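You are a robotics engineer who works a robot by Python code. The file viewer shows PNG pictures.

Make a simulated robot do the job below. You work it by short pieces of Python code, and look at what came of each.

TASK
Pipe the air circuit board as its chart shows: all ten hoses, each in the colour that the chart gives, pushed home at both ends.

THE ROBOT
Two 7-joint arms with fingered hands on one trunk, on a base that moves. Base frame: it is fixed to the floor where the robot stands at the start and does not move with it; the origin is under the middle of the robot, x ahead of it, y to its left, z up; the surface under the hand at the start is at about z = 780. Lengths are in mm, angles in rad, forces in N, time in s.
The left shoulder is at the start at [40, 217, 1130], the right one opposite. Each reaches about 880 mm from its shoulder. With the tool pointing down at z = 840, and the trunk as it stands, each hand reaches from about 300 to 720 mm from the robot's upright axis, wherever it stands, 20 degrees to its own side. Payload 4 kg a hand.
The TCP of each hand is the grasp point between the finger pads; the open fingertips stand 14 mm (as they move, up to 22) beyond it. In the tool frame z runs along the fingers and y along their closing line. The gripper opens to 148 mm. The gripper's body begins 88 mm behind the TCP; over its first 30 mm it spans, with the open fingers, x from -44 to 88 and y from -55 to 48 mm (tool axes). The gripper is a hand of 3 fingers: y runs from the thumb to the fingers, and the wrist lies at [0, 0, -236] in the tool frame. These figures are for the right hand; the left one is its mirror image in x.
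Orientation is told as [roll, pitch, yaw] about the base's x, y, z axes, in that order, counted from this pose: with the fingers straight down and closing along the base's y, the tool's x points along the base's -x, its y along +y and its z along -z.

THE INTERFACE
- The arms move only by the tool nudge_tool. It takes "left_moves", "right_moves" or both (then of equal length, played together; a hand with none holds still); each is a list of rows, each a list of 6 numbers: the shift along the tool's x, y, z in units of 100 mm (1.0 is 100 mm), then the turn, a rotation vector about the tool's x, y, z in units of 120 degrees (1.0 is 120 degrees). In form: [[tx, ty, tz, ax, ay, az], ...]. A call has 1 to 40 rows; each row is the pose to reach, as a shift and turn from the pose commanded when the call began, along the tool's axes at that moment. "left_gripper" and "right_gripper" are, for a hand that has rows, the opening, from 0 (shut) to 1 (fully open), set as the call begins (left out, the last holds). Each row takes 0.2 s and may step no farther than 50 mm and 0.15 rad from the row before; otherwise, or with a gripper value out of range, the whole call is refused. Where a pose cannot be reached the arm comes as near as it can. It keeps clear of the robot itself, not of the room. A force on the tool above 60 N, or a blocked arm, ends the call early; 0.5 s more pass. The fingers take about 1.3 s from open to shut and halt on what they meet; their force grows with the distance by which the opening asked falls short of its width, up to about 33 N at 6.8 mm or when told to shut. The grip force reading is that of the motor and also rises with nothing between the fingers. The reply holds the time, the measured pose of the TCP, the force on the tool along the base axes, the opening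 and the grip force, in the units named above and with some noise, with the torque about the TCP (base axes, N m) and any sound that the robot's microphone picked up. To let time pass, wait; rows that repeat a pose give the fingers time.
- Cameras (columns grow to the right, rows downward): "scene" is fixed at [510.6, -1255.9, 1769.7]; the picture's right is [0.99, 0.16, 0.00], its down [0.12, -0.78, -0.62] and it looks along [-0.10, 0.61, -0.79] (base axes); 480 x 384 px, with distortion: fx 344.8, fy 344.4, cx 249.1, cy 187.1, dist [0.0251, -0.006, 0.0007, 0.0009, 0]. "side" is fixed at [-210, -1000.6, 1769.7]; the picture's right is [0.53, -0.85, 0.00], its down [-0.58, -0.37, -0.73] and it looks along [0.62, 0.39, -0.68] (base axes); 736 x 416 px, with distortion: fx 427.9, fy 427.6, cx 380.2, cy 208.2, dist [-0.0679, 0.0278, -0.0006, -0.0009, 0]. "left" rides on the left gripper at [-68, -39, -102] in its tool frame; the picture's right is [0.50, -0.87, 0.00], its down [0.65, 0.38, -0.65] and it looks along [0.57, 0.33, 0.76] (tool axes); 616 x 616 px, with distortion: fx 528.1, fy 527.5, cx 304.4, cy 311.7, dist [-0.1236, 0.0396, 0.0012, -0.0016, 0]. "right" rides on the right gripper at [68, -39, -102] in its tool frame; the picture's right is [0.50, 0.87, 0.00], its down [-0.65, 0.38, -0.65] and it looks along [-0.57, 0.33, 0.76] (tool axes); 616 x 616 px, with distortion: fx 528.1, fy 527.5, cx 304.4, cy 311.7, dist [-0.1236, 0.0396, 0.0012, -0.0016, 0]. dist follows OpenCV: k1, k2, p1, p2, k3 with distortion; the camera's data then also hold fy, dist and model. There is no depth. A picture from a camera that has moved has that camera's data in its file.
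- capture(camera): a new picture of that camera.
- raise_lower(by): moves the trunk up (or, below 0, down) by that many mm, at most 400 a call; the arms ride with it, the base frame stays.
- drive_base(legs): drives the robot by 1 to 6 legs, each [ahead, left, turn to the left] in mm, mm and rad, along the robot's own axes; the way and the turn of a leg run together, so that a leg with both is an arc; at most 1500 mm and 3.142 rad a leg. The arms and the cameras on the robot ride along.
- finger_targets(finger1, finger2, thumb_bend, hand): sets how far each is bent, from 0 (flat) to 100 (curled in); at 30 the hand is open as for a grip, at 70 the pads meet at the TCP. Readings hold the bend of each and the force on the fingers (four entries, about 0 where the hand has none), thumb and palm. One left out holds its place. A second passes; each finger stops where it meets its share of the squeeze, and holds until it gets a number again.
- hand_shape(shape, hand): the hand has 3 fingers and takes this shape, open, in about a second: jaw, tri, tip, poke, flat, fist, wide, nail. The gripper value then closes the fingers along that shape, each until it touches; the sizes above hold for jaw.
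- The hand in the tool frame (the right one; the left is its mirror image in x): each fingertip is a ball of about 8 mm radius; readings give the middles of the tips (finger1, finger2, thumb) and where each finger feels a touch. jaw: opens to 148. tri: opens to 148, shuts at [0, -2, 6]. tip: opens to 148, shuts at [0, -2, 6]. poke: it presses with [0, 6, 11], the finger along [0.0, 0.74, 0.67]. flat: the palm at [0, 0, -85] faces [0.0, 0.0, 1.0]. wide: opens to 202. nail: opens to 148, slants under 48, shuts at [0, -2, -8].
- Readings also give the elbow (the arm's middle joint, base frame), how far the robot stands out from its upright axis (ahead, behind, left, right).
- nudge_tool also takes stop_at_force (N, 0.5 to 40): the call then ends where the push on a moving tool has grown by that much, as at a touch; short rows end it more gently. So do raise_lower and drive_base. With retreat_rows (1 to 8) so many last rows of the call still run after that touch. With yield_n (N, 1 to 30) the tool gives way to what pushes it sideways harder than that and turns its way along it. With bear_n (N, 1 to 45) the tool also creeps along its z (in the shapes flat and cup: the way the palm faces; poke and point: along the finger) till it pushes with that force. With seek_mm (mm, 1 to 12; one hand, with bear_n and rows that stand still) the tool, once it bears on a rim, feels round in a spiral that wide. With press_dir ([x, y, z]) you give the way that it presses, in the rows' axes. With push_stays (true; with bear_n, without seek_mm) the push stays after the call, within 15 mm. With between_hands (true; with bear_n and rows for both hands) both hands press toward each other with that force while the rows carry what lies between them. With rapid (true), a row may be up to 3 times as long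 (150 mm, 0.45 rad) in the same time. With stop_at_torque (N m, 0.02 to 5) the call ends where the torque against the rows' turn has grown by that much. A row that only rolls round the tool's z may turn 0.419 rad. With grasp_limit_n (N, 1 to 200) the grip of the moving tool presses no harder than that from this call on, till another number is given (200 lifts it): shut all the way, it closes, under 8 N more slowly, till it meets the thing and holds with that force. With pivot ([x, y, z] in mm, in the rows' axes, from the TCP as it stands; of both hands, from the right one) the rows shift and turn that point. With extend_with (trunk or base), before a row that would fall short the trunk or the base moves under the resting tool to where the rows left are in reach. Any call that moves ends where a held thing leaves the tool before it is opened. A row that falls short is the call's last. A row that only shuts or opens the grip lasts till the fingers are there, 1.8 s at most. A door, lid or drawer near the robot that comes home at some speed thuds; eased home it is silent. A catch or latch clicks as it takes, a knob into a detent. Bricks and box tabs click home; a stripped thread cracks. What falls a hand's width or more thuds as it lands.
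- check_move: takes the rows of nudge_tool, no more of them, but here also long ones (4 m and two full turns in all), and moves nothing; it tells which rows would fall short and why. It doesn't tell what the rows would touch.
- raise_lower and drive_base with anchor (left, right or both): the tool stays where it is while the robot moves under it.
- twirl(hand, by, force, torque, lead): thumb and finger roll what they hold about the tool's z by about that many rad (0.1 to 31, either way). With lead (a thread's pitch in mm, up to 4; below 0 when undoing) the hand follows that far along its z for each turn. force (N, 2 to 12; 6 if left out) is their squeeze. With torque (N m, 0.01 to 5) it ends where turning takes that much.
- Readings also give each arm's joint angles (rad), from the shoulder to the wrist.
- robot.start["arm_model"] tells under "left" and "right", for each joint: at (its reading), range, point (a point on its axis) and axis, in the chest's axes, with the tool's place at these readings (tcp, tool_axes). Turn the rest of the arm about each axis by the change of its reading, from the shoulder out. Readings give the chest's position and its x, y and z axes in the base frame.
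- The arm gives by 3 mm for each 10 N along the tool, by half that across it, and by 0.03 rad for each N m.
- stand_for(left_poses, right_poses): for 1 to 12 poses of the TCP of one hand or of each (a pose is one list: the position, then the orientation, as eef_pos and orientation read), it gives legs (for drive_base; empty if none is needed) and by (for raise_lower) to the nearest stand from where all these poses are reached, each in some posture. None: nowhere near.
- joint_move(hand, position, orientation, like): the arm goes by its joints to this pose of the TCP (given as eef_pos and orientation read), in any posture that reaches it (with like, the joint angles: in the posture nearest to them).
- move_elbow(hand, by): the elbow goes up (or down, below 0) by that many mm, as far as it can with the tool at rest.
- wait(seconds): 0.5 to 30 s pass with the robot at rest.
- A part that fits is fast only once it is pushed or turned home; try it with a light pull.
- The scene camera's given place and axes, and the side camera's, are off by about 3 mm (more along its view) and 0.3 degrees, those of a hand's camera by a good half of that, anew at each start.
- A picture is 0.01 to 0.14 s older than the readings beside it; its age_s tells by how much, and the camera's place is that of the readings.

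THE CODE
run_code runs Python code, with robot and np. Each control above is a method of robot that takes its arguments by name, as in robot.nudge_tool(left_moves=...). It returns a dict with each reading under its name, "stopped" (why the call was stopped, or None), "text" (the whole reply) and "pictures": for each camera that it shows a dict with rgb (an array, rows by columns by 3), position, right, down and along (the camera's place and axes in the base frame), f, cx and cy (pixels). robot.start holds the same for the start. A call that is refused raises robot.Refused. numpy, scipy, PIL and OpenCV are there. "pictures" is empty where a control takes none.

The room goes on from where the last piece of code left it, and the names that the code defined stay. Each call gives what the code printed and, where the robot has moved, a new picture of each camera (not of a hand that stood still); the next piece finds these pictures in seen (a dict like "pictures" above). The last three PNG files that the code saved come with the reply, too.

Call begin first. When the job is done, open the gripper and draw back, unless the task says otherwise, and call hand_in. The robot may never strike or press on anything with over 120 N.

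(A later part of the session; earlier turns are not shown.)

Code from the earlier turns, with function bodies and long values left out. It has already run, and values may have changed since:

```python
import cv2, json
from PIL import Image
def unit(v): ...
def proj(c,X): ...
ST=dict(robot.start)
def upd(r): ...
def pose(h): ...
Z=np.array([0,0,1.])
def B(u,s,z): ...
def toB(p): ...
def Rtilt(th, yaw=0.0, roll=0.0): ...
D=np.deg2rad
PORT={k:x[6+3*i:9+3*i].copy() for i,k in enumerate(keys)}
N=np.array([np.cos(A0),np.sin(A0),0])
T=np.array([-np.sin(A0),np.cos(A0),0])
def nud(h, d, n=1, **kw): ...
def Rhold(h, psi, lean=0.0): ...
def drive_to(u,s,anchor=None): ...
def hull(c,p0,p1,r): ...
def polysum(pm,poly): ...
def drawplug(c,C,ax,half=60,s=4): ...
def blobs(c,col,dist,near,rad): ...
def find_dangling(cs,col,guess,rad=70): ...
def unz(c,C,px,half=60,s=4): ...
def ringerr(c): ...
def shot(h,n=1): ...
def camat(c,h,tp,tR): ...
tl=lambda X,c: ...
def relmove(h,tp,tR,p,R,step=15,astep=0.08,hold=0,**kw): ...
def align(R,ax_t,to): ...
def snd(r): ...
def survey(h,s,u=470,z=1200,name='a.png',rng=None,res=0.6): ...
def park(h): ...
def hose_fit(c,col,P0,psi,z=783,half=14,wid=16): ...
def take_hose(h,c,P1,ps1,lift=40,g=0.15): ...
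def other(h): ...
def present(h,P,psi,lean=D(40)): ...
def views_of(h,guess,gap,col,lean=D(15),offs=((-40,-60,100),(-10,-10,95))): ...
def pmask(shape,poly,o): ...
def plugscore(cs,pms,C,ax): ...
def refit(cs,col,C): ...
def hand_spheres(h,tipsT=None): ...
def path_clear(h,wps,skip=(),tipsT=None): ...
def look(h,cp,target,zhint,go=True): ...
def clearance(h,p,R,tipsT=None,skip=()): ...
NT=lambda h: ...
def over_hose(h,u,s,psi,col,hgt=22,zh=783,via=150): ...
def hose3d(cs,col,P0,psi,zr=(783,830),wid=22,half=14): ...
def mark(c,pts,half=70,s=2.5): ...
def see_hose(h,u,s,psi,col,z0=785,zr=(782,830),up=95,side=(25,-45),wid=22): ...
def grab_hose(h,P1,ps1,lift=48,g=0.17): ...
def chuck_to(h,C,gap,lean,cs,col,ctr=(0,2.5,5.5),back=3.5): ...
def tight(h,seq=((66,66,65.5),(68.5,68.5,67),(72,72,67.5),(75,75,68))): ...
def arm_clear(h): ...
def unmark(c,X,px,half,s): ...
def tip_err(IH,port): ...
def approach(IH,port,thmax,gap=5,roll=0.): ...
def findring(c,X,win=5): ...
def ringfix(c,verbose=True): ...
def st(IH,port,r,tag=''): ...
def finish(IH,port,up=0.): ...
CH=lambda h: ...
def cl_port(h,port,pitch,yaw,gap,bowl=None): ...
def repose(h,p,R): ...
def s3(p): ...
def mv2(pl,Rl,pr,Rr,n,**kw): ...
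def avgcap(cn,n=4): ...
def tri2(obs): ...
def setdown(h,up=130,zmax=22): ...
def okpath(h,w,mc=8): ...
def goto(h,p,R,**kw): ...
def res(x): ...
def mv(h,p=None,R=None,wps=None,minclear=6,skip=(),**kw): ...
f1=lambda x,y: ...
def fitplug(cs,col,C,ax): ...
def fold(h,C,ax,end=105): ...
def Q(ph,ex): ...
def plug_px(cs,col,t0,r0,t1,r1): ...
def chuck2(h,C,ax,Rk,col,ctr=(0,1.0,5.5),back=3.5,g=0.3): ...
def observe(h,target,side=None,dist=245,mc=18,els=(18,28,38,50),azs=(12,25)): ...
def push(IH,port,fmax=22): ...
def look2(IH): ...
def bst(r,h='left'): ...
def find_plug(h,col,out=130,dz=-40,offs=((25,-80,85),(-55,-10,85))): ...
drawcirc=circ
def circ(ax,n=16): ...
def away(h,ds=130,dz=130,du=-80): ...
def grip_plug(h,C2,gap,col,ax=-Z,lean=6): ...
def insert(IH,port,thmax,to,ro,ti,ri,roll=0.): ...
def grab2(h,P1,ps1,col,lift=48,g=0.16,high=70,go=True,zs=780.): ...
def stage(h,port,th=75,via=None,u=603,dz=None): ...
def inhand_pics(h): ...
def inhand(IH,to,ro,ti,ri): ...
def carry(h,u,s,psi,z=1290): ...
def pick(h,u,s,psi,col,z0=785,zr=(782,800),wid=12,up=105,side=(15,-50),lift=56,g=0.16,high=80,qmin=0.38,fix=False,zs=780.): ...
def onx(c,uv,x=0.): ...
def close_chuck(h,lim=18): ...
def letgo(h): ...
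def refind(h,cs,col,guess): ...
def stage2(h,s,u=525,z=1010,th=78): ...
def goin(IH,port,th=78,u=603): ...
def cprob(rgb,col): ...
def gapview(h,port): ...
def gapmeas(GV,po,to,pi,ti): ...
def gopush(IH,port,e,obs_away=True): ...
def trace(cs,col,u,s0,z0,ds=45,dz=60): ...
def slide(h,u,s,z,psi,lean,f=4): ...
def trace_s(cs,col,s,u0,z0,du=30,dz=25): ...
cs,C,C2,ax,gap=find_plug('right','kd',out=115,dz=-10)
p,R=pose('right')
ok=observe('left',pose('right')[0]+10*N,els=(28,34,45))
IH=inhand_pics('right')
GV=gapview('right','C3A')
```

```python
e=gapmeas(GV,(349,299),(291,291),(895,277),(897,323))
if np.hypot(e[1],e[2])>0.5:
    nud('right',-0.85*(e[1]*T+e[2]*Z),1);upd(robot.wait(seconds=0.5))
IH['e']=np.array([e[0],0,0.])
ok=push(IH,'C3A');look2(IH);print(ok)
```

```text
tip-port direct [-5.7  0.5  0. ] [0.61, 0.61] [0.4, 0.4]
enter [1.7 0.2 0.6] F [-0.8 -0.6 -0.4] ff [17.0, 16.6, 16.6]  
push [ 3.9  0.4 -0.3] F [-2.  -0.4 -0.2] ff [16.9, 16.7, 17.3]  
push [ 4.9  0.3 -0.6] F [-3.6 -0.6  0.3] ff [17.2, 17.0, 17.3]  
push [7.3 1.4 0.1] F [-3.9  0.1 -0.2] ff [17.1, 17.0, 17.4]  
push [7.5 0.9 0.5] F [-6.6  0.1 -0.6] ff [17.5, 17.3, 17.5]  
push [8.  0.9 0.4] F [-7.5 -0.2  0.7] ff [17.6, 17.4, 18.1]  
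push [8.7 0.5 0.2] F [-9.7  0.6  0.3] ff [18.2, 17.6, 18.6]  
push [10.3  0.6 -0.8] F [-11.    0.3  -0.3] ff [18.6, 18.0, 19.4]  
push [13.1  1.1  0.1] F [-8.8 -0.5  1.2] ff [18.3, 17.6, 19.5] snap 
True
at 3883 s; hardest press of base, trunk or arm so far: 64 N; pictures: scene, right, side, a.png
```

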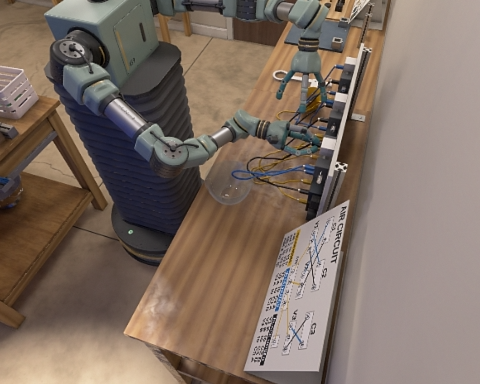

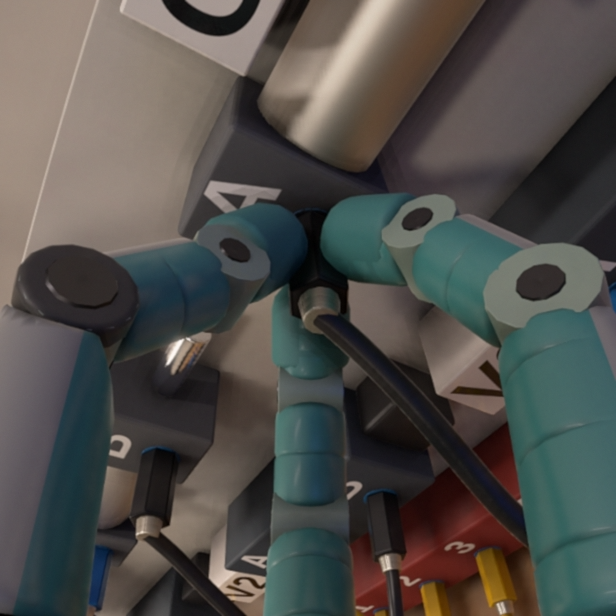

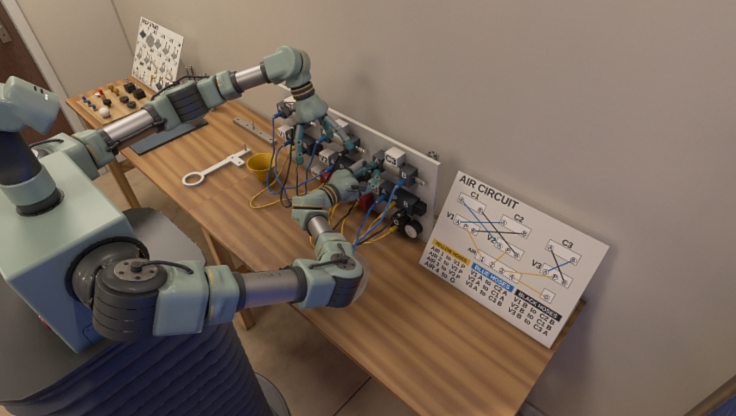

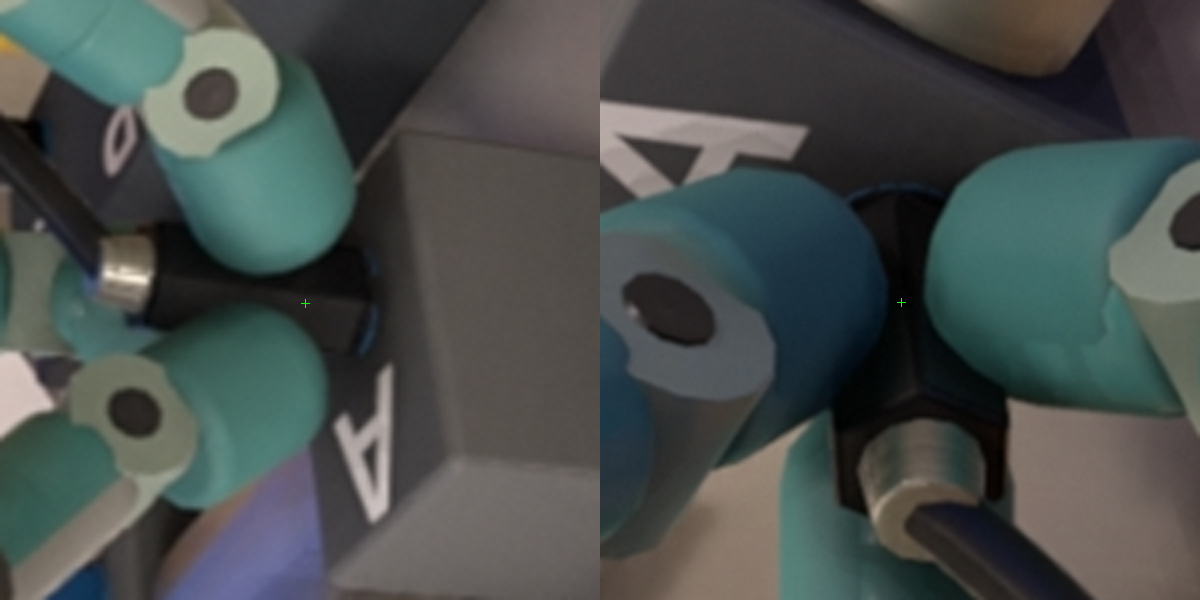

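```python
for h in ('left','right'):
    p,R=pose(h); print(h,toB(p))
```

```text
left [ 590.294 -260.751 1086.5  ]
right [ 662.148 -363.055 1017.4  ]
at 3883 s; hardest press of base, trunk or arm so far: 64 N; pictures: none, as the robot has not moved
```

```python
away('left'); print(finish(IH,'C3A'))
for h in ('left','right'):
    p,R=pose(h); print(h,toB(p))
```

```text
unload [13.   1.1  0.4] F [-1.4 -0.6  0.4] ff [17.9, 17.6, 17.9]  
pull [12.8  0.1 -0.6] F [ 6.   1.9 -0.9] ff [16.5, 17.4, 15.7]  
HELD

True
left [ 511.956 -129.522 1216.8  ]
right [ 607.569 -364.117 1077.1  ]
at 3894 s; hardest press of base, trunk or arm so far: 64 N; pictures: scene, right, left, side
```

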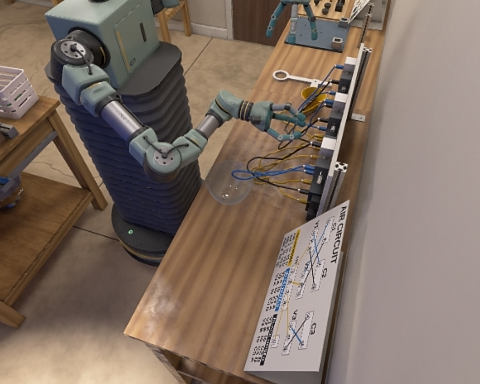

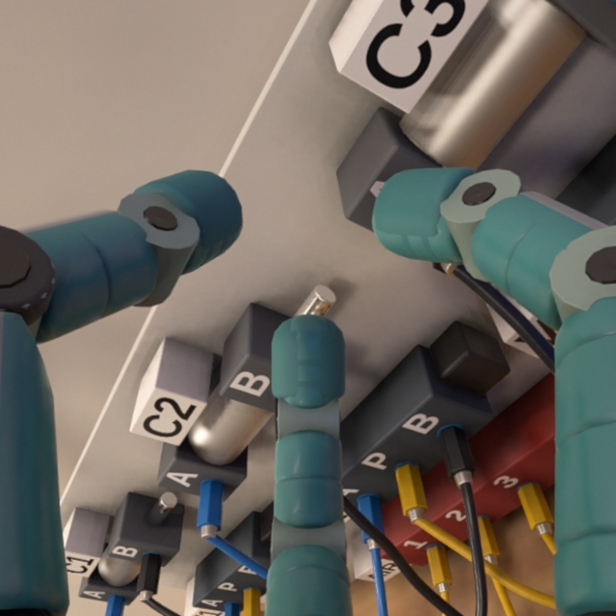

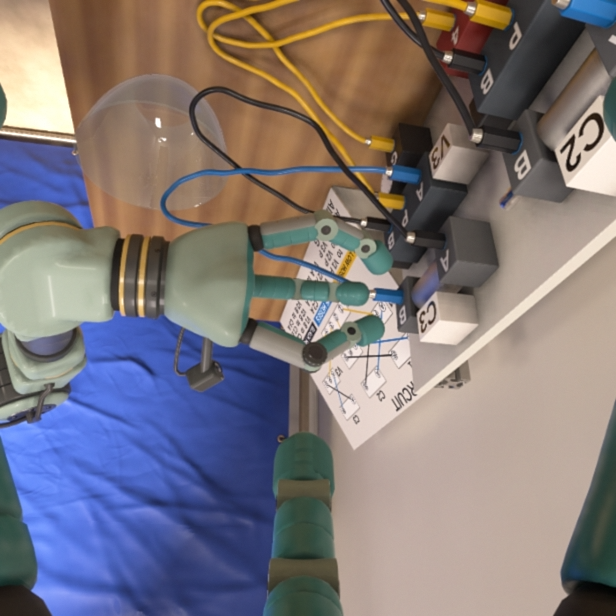

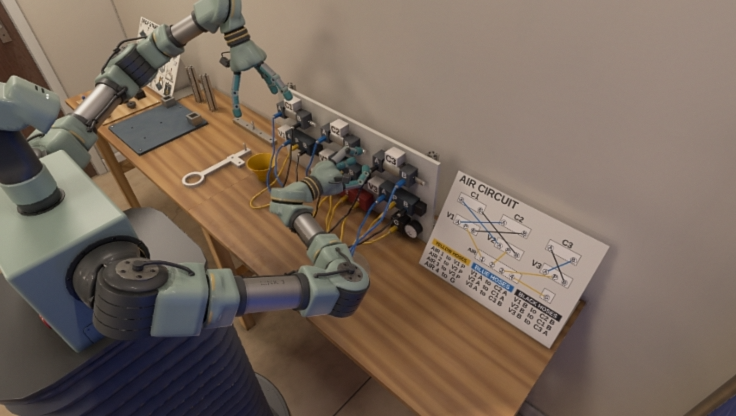

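```python
p,R=pose('right'); mv('right',p-80*N+20*Z,R)
goto('right',B(400,-560,1140),Rhold('right',D(60),D(15)))
for h in ('left','right'):
    p,R=pose(h); print(h,toB(p))
print(PORT)
```

```text
left [ 512.878 -130.786 1217.3  ]
right [ 401.094 -559.449 1136.8  ]
{'C1A': array([ 688.354,  -37.103, 1015.006]), 'C1B': array([ 671.812, -136.442, 1014.937]), 'V1A': array([683.251, -65.088, 914.672]), 'V1P': array([ 676.32 , -106.761,  914.481]), 'V1B': array([ 669.282, -148.496,  914.61 ]), 'C2A': array([ 651.234, -255.492, 1014.946]), 'C2B': array([ 634.542, -354.364, 1014.873]), 'V2A': array([ 646.367, -283.227,  914.867]), 'V2P': array([ 639.453, -324.704,  914.818]), 'V2B': array([ 632.436, -366.201,  914.827]), 'A1': array([ 653.501, -240.643,  819.558]), 'A2': array([ 645.147, -290.102,  819.733]), 'A3': array([ 637.006, -339.531,  819.527]), 'A4': array([ 628.671, -388.971,  819.555]), 'C3A': array([ 614.788, -472.888, 1014.756]), 'C3B': array([ 598.294, -571.729, 1014.631]), 'V3A': array([ 610.209, -500.466,  914.428]), 'V3P': array([ 603.188, -542.027,  914.422]), 'V3B': array([ 596.283, -583.535,  914.31 ]), 'G': array([ 601.715, -551.847,  818.952])}
at 3899 s; hardest press of base, trunk or arm so far: 64 N; pictures: scene, right, side
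```

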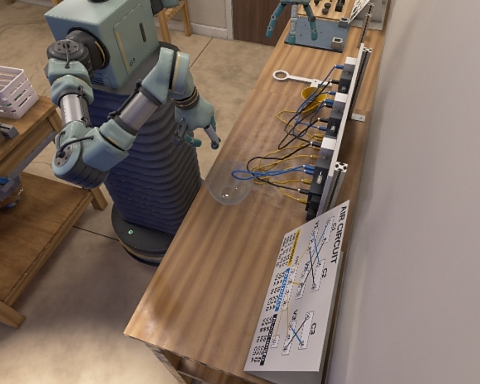

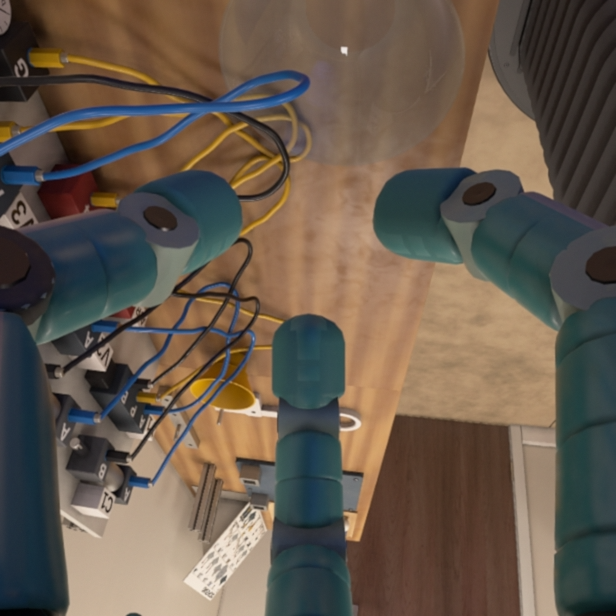

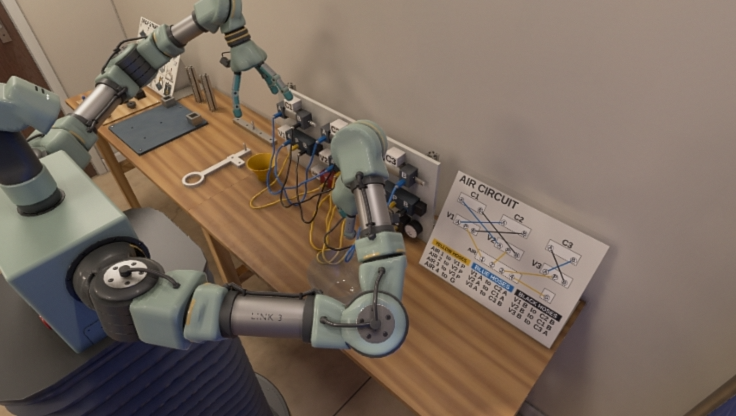

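```python
from PIL import Image
def portcrops(c,names,fn,half=40,s=3.2):
    ims=[]
    for n in names:
        p=PORT[n]
        im=mark(c,np.array([p-14*N]),half,s)
        uv=proj(c,p-14*N)
        im=cv2.resize(c['rgb'][int(max(0,min(616-2*half,uv[1]-half))):,int(max(0,min(616-2*half,uv[0]-half))):][:2*half,:2*half],None,fx=s,fy=s,interpolation=cv2.INTER_CUBIC).copy()
        cv2.putText(im,n,(4,18),0,0.6,(0,255,0),2)
        ims.append(im)
    while len(ims)%4: ims.append(ims[0]*0)
    Image.fromarray(np.vstack([np.hstack(ims[i:i+4]) for i in range(0,len(ims),4)])).save(fn)
ok=look('left',B(520,-250,1240),B(640,-430,900),unit(N-0.0*T))
if not ok:
    for zh in (unit(N-Z),-Z,unit(N+0.6*T),unit(N-0.6*T)):
        if look('left',B(520,-250,1240),B(640,-430,900),zh): break
upd(robot.wait(seconds=0.5))
c=shot('left');portcrops(c,['C3A','C3B','V3A','V3P','V3B','G','A4','A3'],'a.png')
```

```text
look tcp [ 566. -306. 1133.] ('plugs', 114.9) every row is in reach
at 3904 s; hardest press of base, trunk or arm so far: 64 N; pictures: scene, left, side, a.png
```

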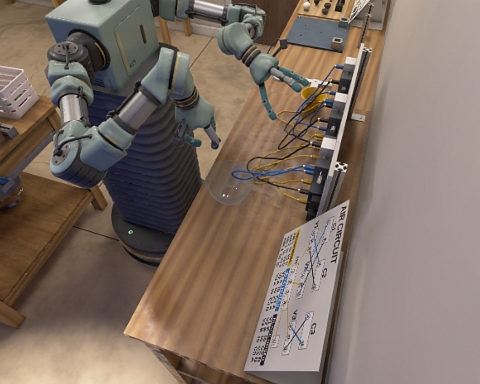

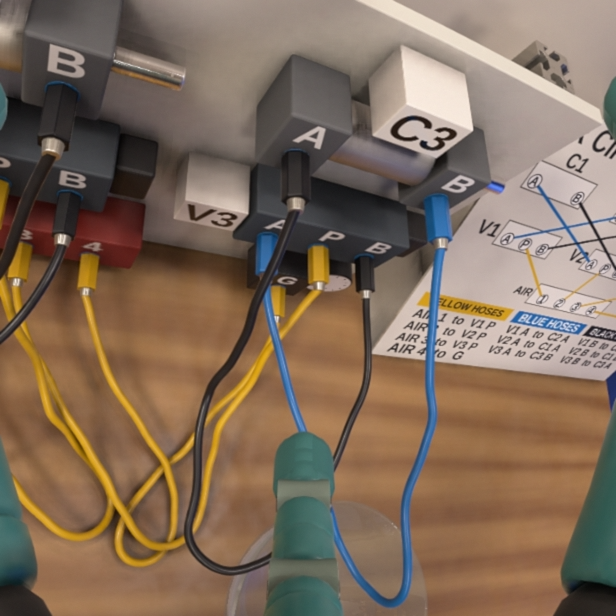

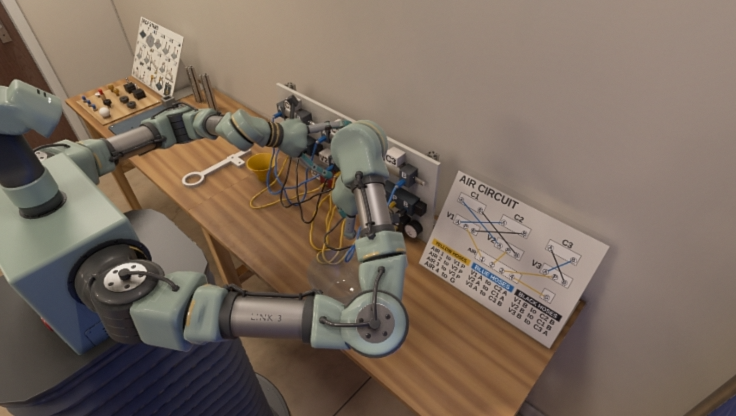

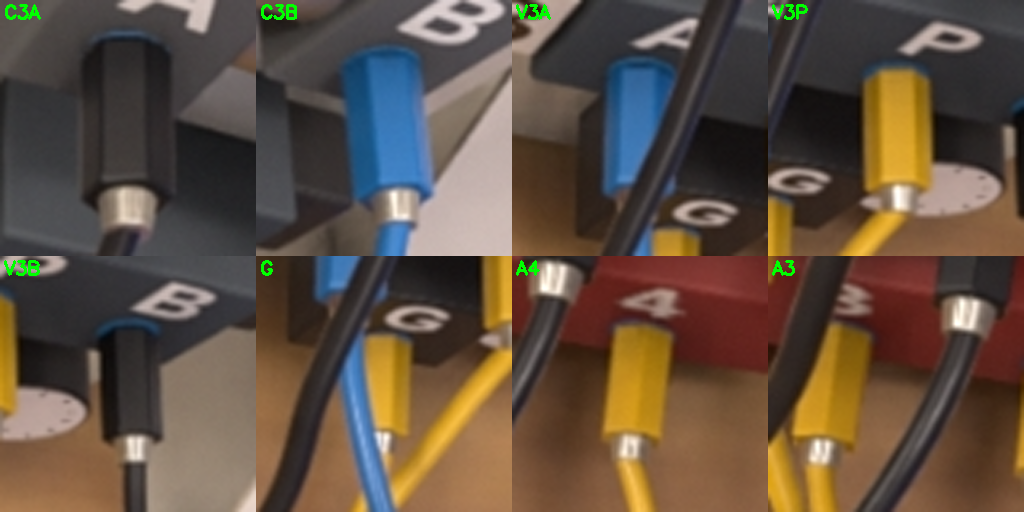

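```python
ok=look('left',B(500,-150,1240),B(620,-200,900),unit(N))
upd(robot.wait(seconds=0.5))
c=shot('left');portcrops(c,['C2A','C2B','V2A','V2P','V2B','A1','A2','A3'],'a.png')
Image.fromarray(cv2.resize(c['rgb'],None,fx=1.6,fy=1.6,interpolation=cv2.INTER_CUBIC)).save('b.png')
```

```text
look tcp [ 550. -167. 1122.] ('plugs', 119.9) every row is in reach
at 3907 s; hardest press of base, trunk or arm so far: 64 N; pictures: scene, left, side, a.png, b.png
```

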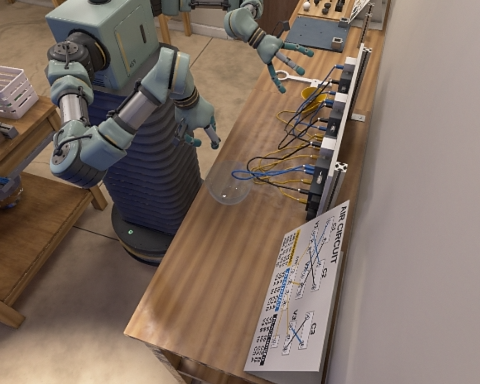

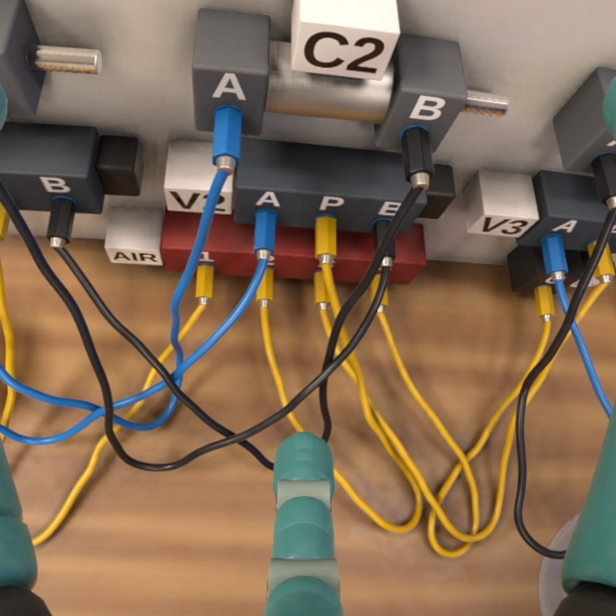

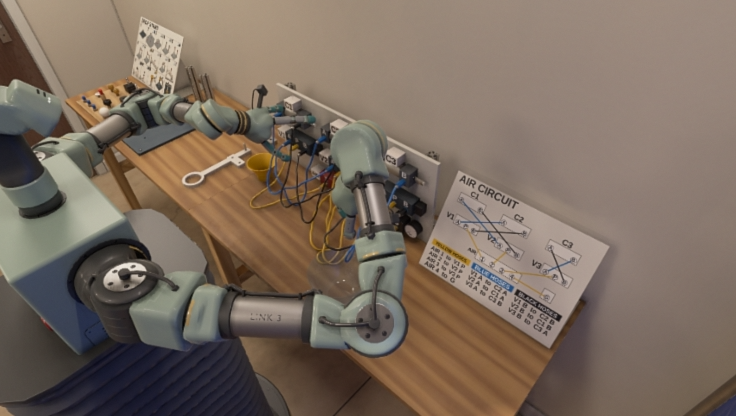

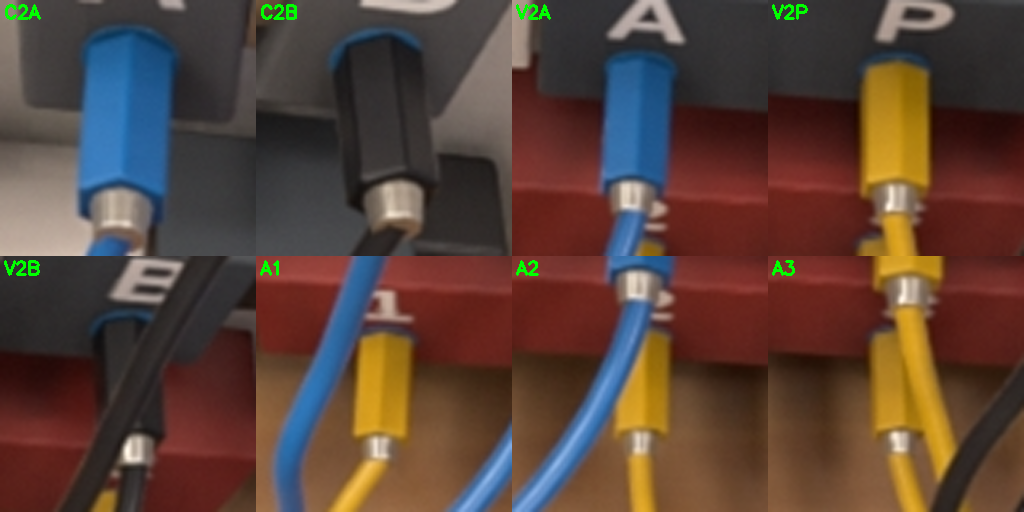

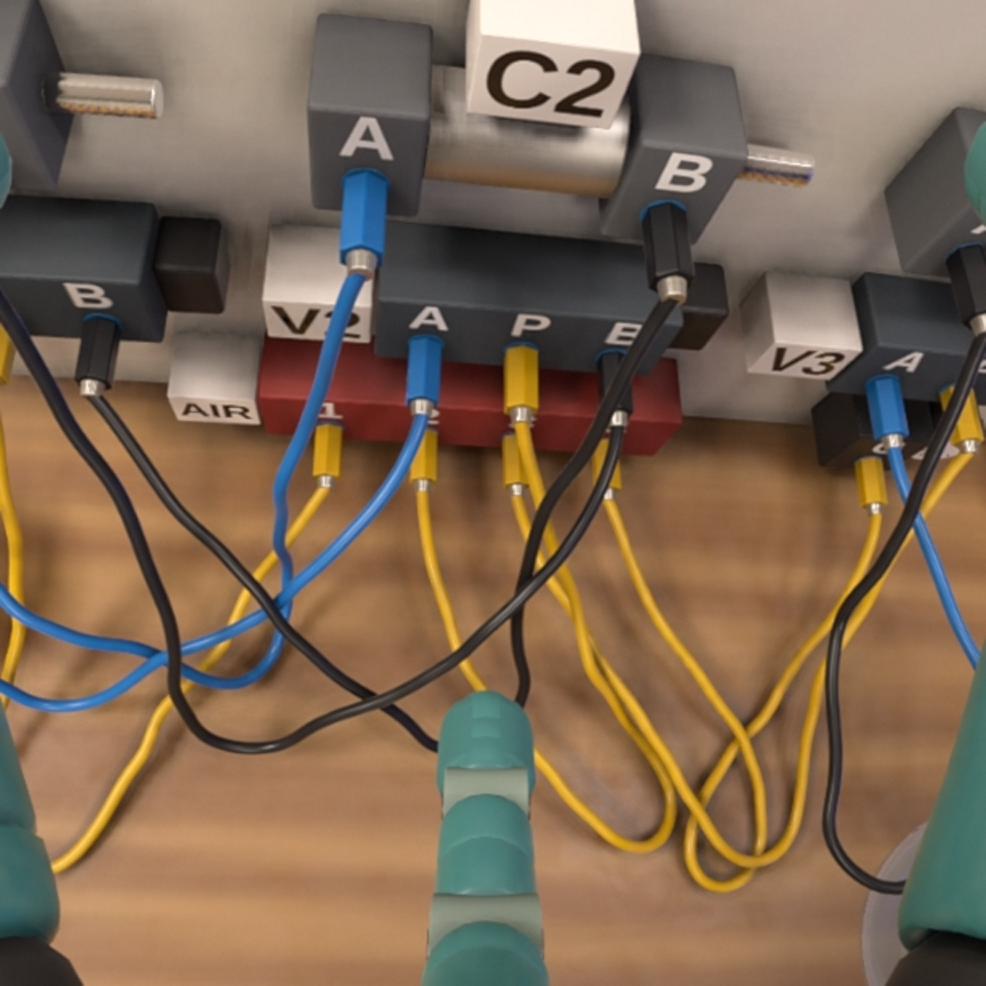

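```python
ok=look('left',B(500,60,1240),B(620,0,900),unit(N))
upd(robot.wait(seconds=0.5))
c=shot('left');portcrops(c,['C1A','C1B','V1A','V1P','V1B','A1','A2','V2A'],'a.png')
Image.fromarray(cv2.resize(c['rgb'],None,fx=1.6,fy=1.6,interpolation=cv2.INTER_CUBIC)).save('b.png')
```

```text
look tcp [ 549.   39. 1123.] ('plugs', 130.3) every row is in reach
at 3910 s; hardest press of base, trunk or arm so far: 64 N; pictures: scene, left, side, a.png, b.png
```

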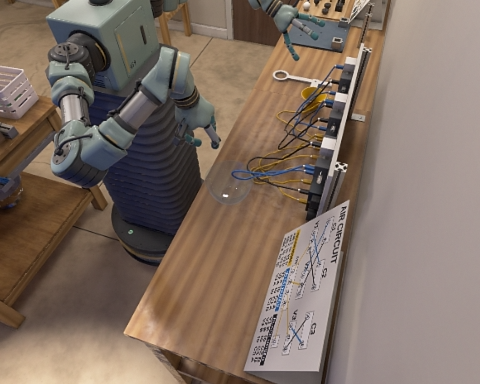

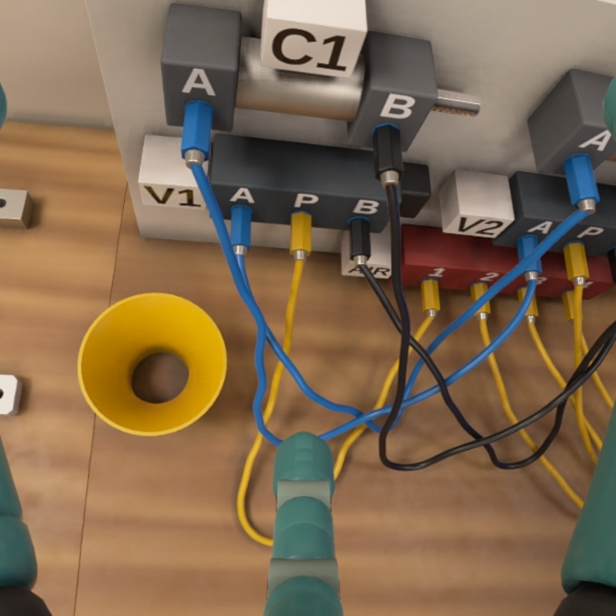

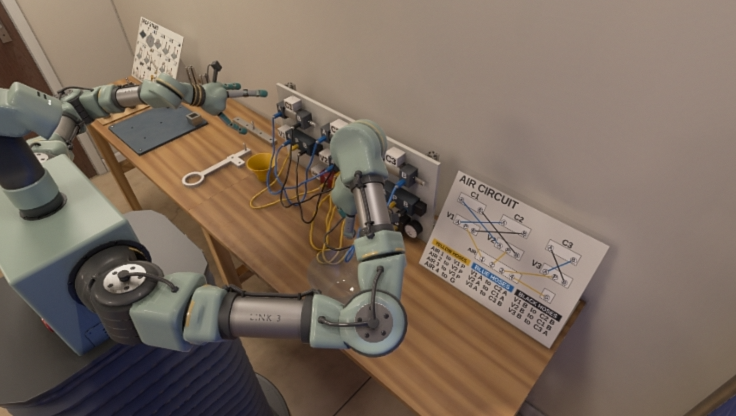

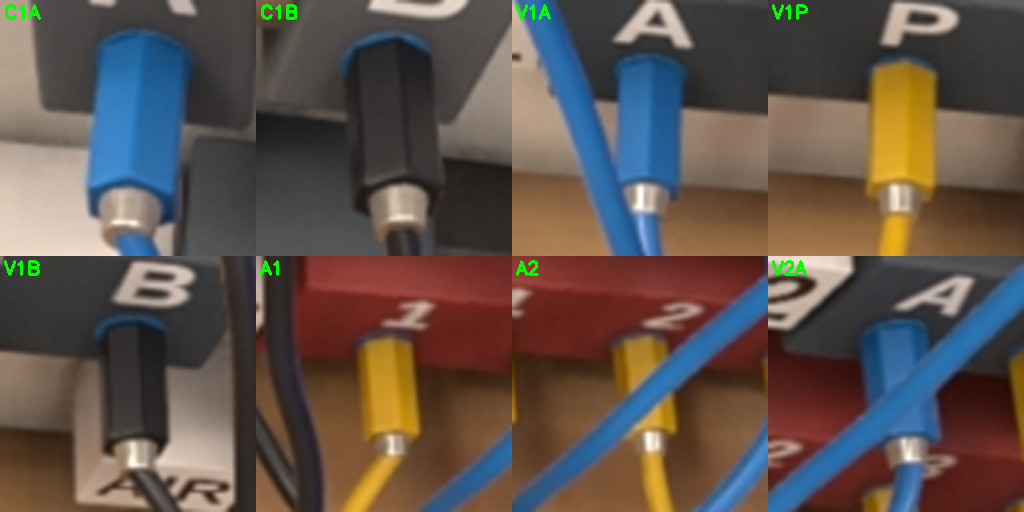

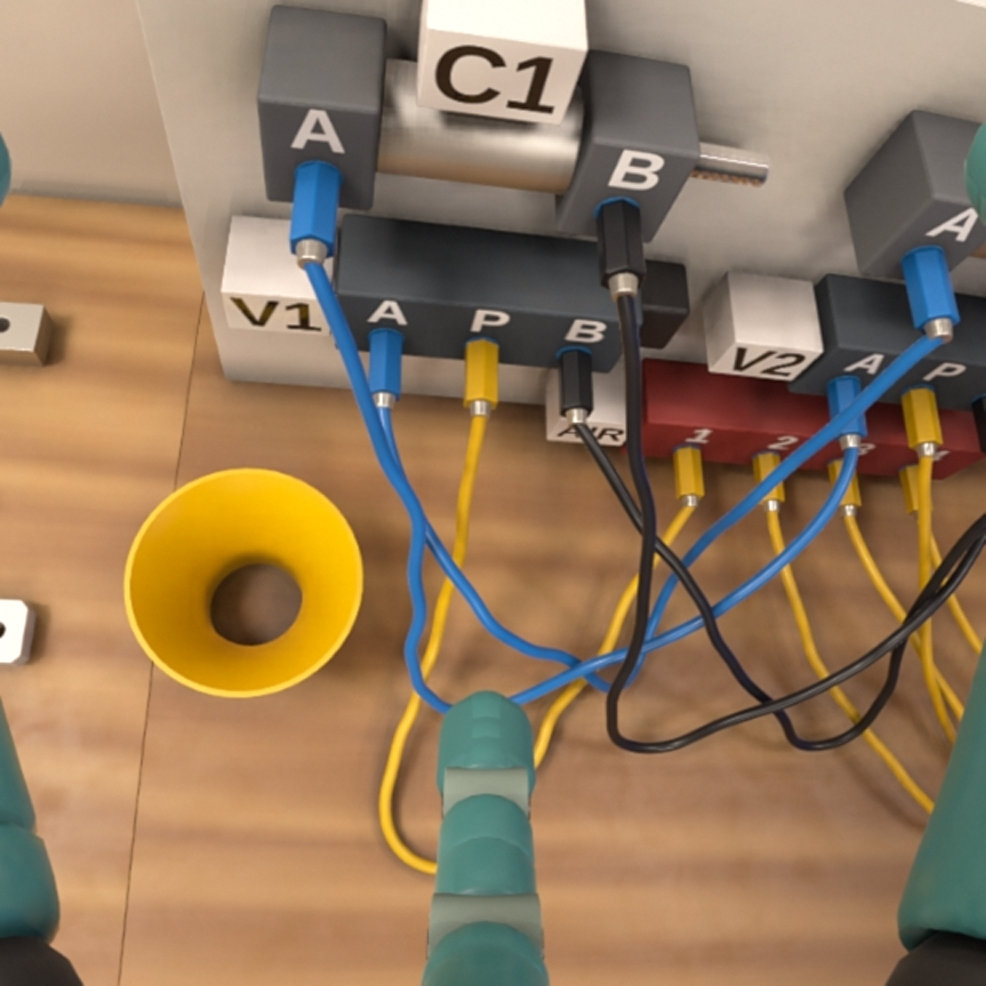

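```python
ok=look('left',B(500,-200,1240),B(600,-300,880),unit(N))
ok=look('left',B(470,-330,1200),B(560,-340,800),unit(N-0.5*T))
upd(robot.wait(seconds=0.5))
c=shot('left')
Image.fromarray(cv2.resize(drawcirc(c,(415.5,-470.7),84,872),None,fx=1.6,fy=1.6,interpolation=cv2.INTER_CUBIC)).save('b.png')
s0=robot.start['pictures']['side']['rgb'];s1=robot.capture(camera='side')['pictures']['side']['rgb']
Image.fromarray(cv2.resize(s1[160:360,410:620],None,fx=4.5,fy=4.5,interpolation=cv2.INTER_CUBIC)).save('a.png')
```

```text
look tcp [ 541. -233. 1122.] ('plugs', 131.2) every row is in reach
look tcp [ 505. -337. 1076.] ('board', 107.8) every row is in reach
at 3915 s; hardest press of base, trunk or arm so far: 64 N; pictures: scene, left, side, b.png, a.png
```

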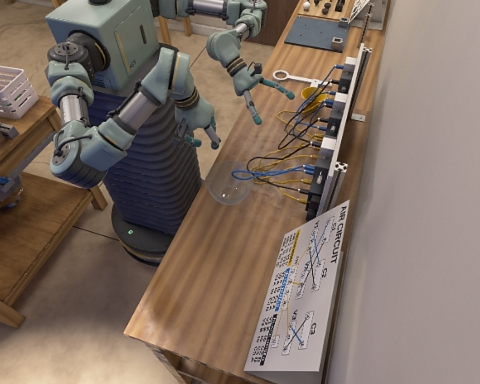

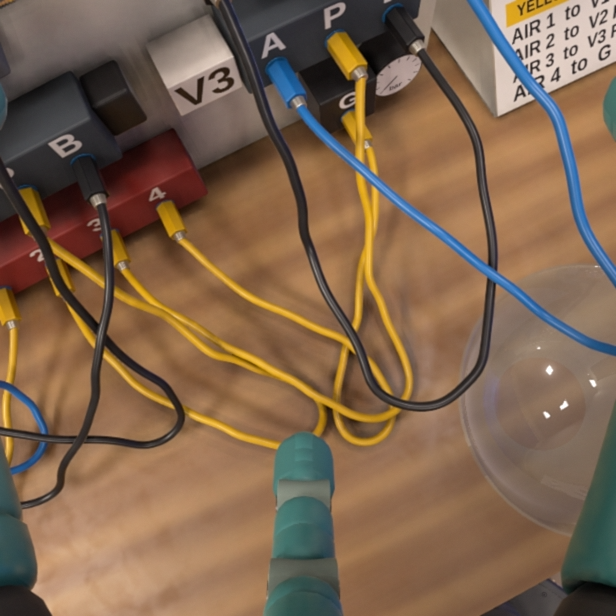

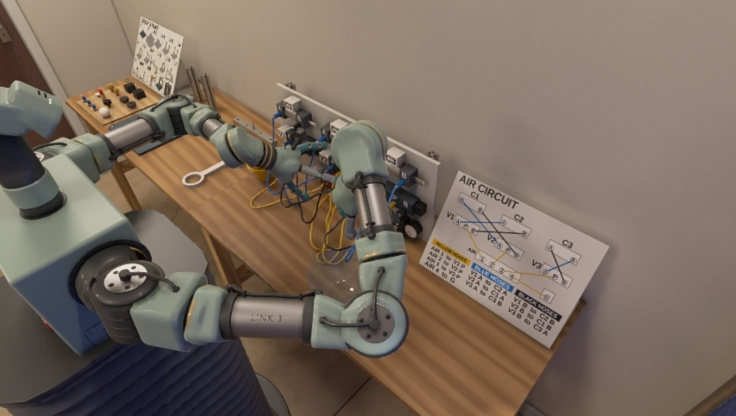

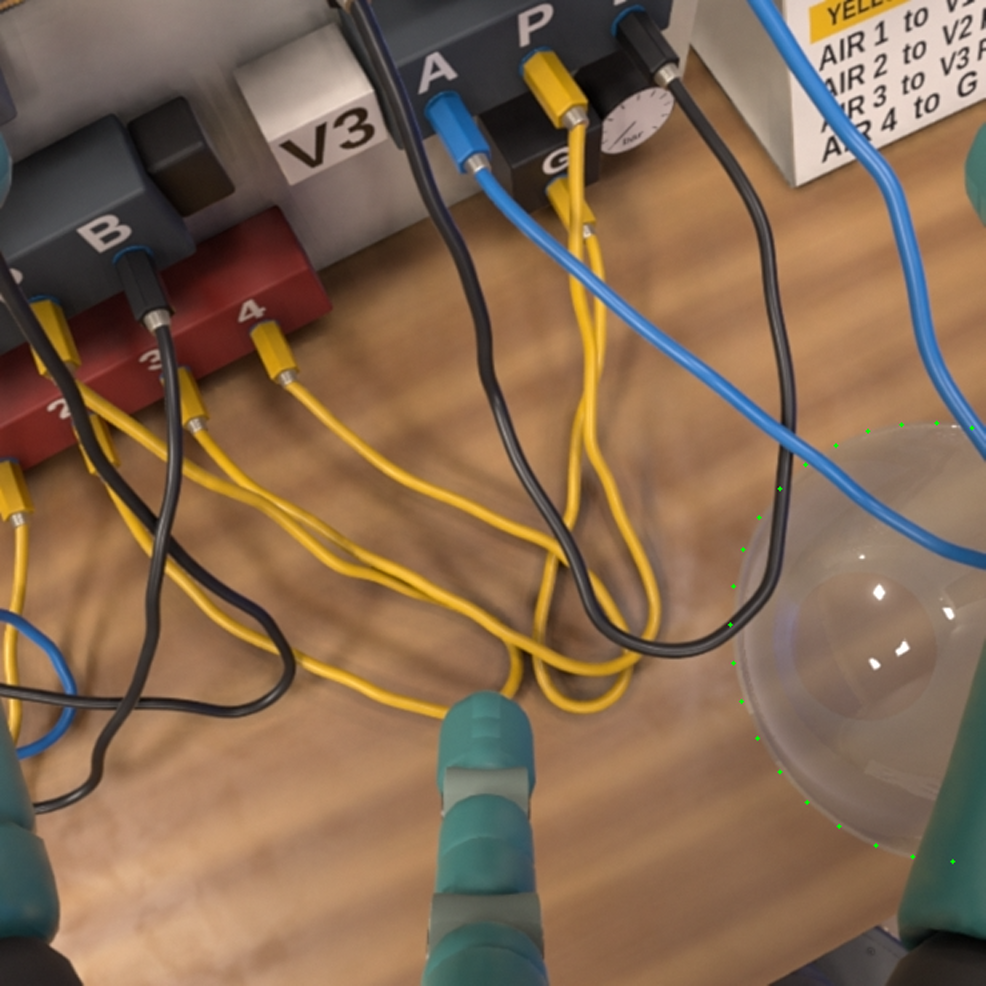

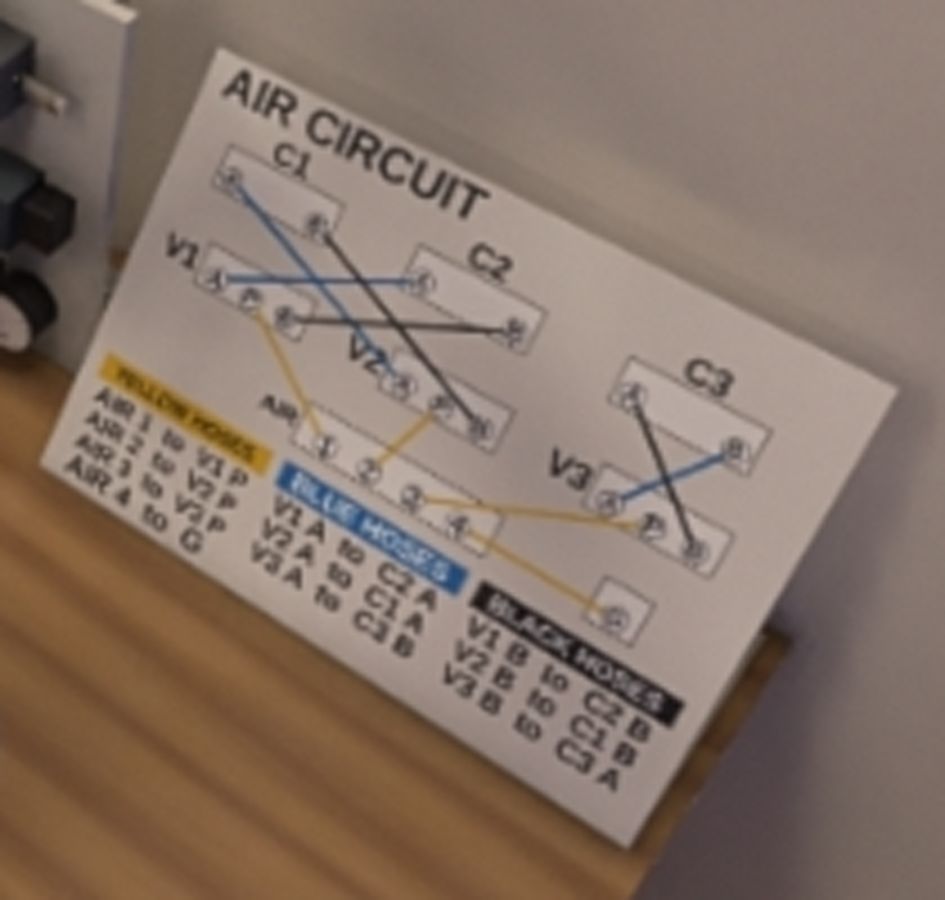

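```python
ok=False
for cp,tg in [(B(450,-90,1150),B(570,-290,820)),(B(470,-100,1180),B(570,-290,820))]:
    for zh in (unit(N+0.3*T),N,unit(N-Z),unit(N-0.5*T)):
        if look('left',cp,tg,zh): ok=True;break
    if ok:break
upd(robot.wait(seconds=0.5))
c=shot('left')
Image.fromarray(cv2.resize(c['rgb'],None,fx=1.7,fy=1.7,interpolation=cv2.INTER_CUBIC)).save('b.png')
```

```text
look tcp [ 495. -151. 1046.] ('board', 116.2) every row is in reach
at 3918 s; hardest press of base, trunk or arm so far: 64 N; pictures: scene, left, side, b.png
```

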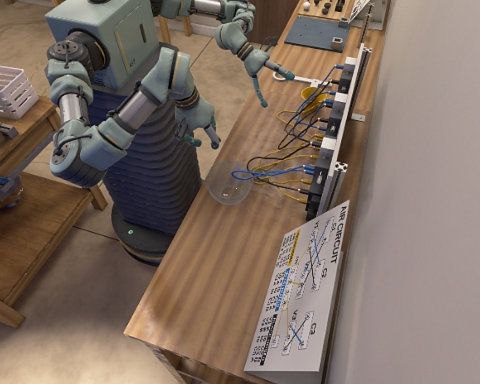

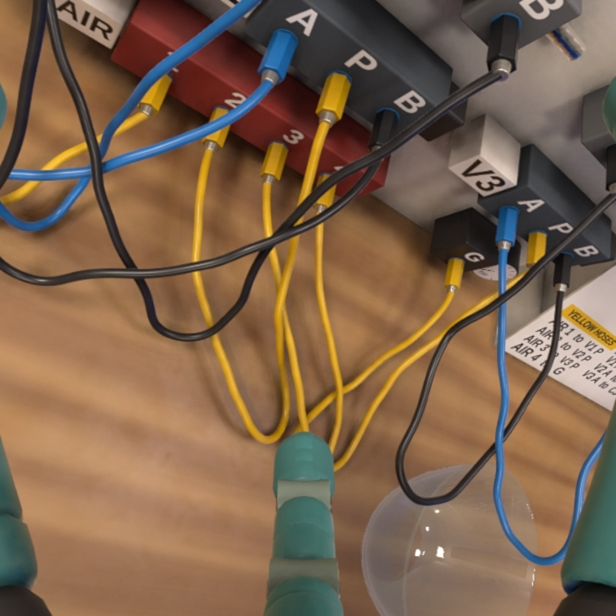

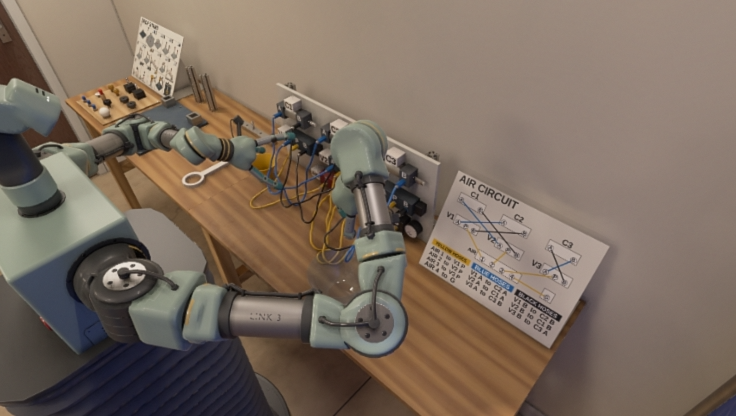

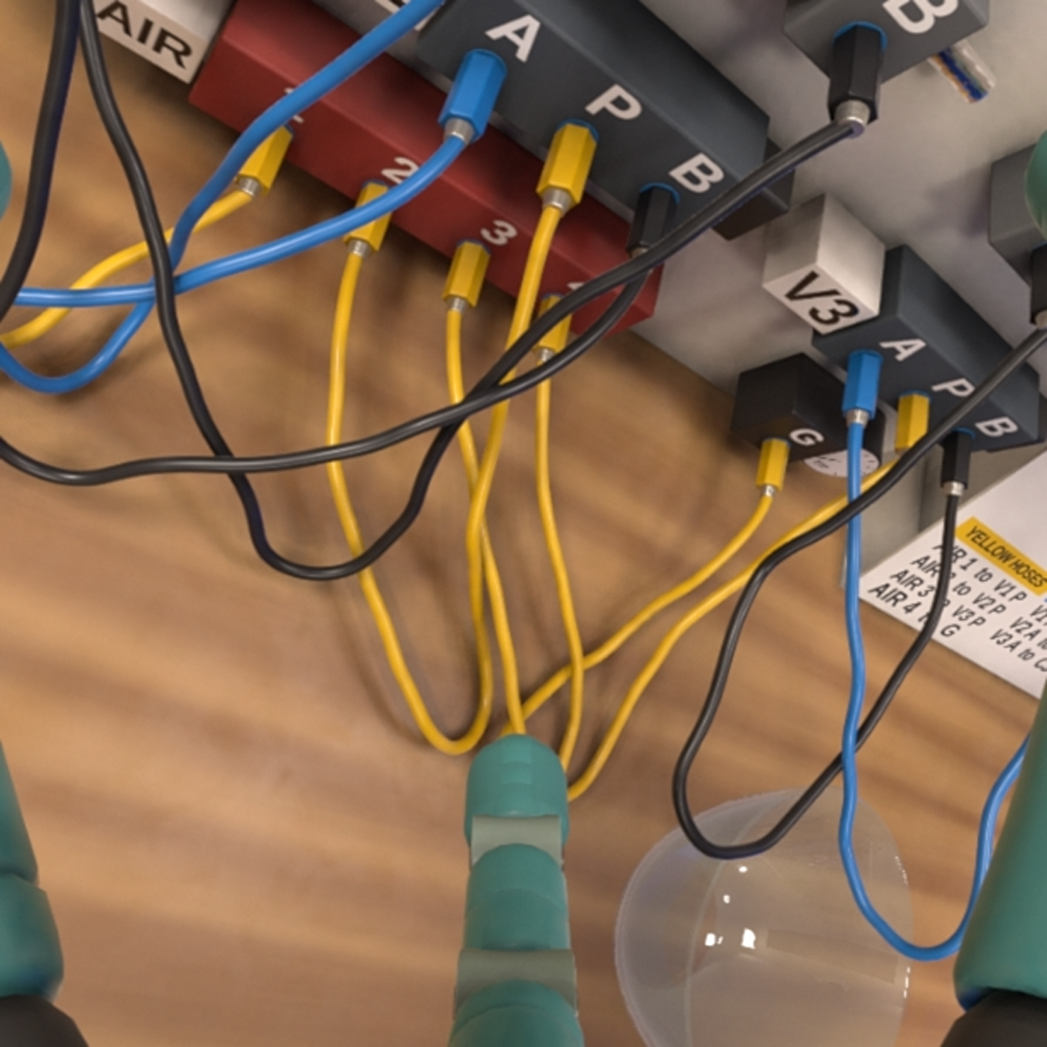

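```python
p,R=pose('left');mv('left',p+100*Z-40*N+80*T,R)
goto('left',B(400,-20,1150),Rhold('left',D(-60),D(15)))
upd(robot.hand_shape(shape='jaw',hand='right'))
print(ST['left_gripper_width'],ST['right_gripper_width'])
for h in ('left','right'):
    p,R=pose(h); print(h,toB(p))
print([k for k in ST.keys()])
```

```text
147.0 140.9
left [ 399.796  -19.087 1150.3  ]
right [ 400.157 -559.911 1138.4  ]
['stopped', 'text', 't', 'left_eef_pos', 'left_orientation', 'left_ft_force', 'left_torque', 'left_gripper_width', 'left_gripper_force', 'left_shape', 'left_bend', 'left_finger forces', 'left_fingertips', 'left_joint angles', 'left_elbow', 'right_eef_pos', 'right_orientation', 'right_ft_force', 'right_torque', 'right_gripper_width', 'right_gripper_force', 'right_shape', 'right_bend', 'right_finger forces', 'right_fingertips', 'right_joint angles', 'right_elbow', 'trunk travel left (down, up)', 'robot x, y, heading', 'stands out', 'chest position', 'chest axes', 'pictures', 'arm_model', 'left_mean force', 'right_mean force', "right joints allow a turn about the tool's z of", "left joints allow a turn about the tool's z of", 'right_touch', 'stopped in row 14 (right hand)', 'stopped in row 2 (right hand)', 'stopped in row 12 (right hand)', 'stopped in row 5 (right hand)', 'stopped in row 8 (right hand)', 'stopped in row 10 (right hand)', 'left hand out of reach, approached as far as the arm can', 'left_touch', 'heard', 'stopped in row 8 (left hand)', 'stopped in row 20 (right hand)', 'stopped in row 13 (right hand)', 'stopped in row 9 (right hand)', 'right hand out of reach, approached as far as the arm can', 'stopped in row 4 (left hand)', 'stopped in row 19 (left hand)', 'the right forearm leant on something, up to 37 N', 'the right forearm leant on something, up to 67 N', 'hardest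 press of base, trunk or arm so far', 'stops so far', 'the right forearm leant on something, up to 39 N', 'stopped (right hand)', 'the right forearm leant on something, up to 42 N', 'stopped in row 7 (left hand)', 'stopped in row 15 (left hand)', 'stopped in row 3 (left hand)', 'stopped in row 11 (left hand)', 'stopped in row 9 (left hand)', 'stopped in row 13 (left hand)', 'cut short', 'the right wrist leant on something, up to 5 N', 'the right wrist leant on something, up to 11 N']
at 3924 s; hardest press of base, trunk or arm so far: 64 N; pictures: scene, right, left, side
```

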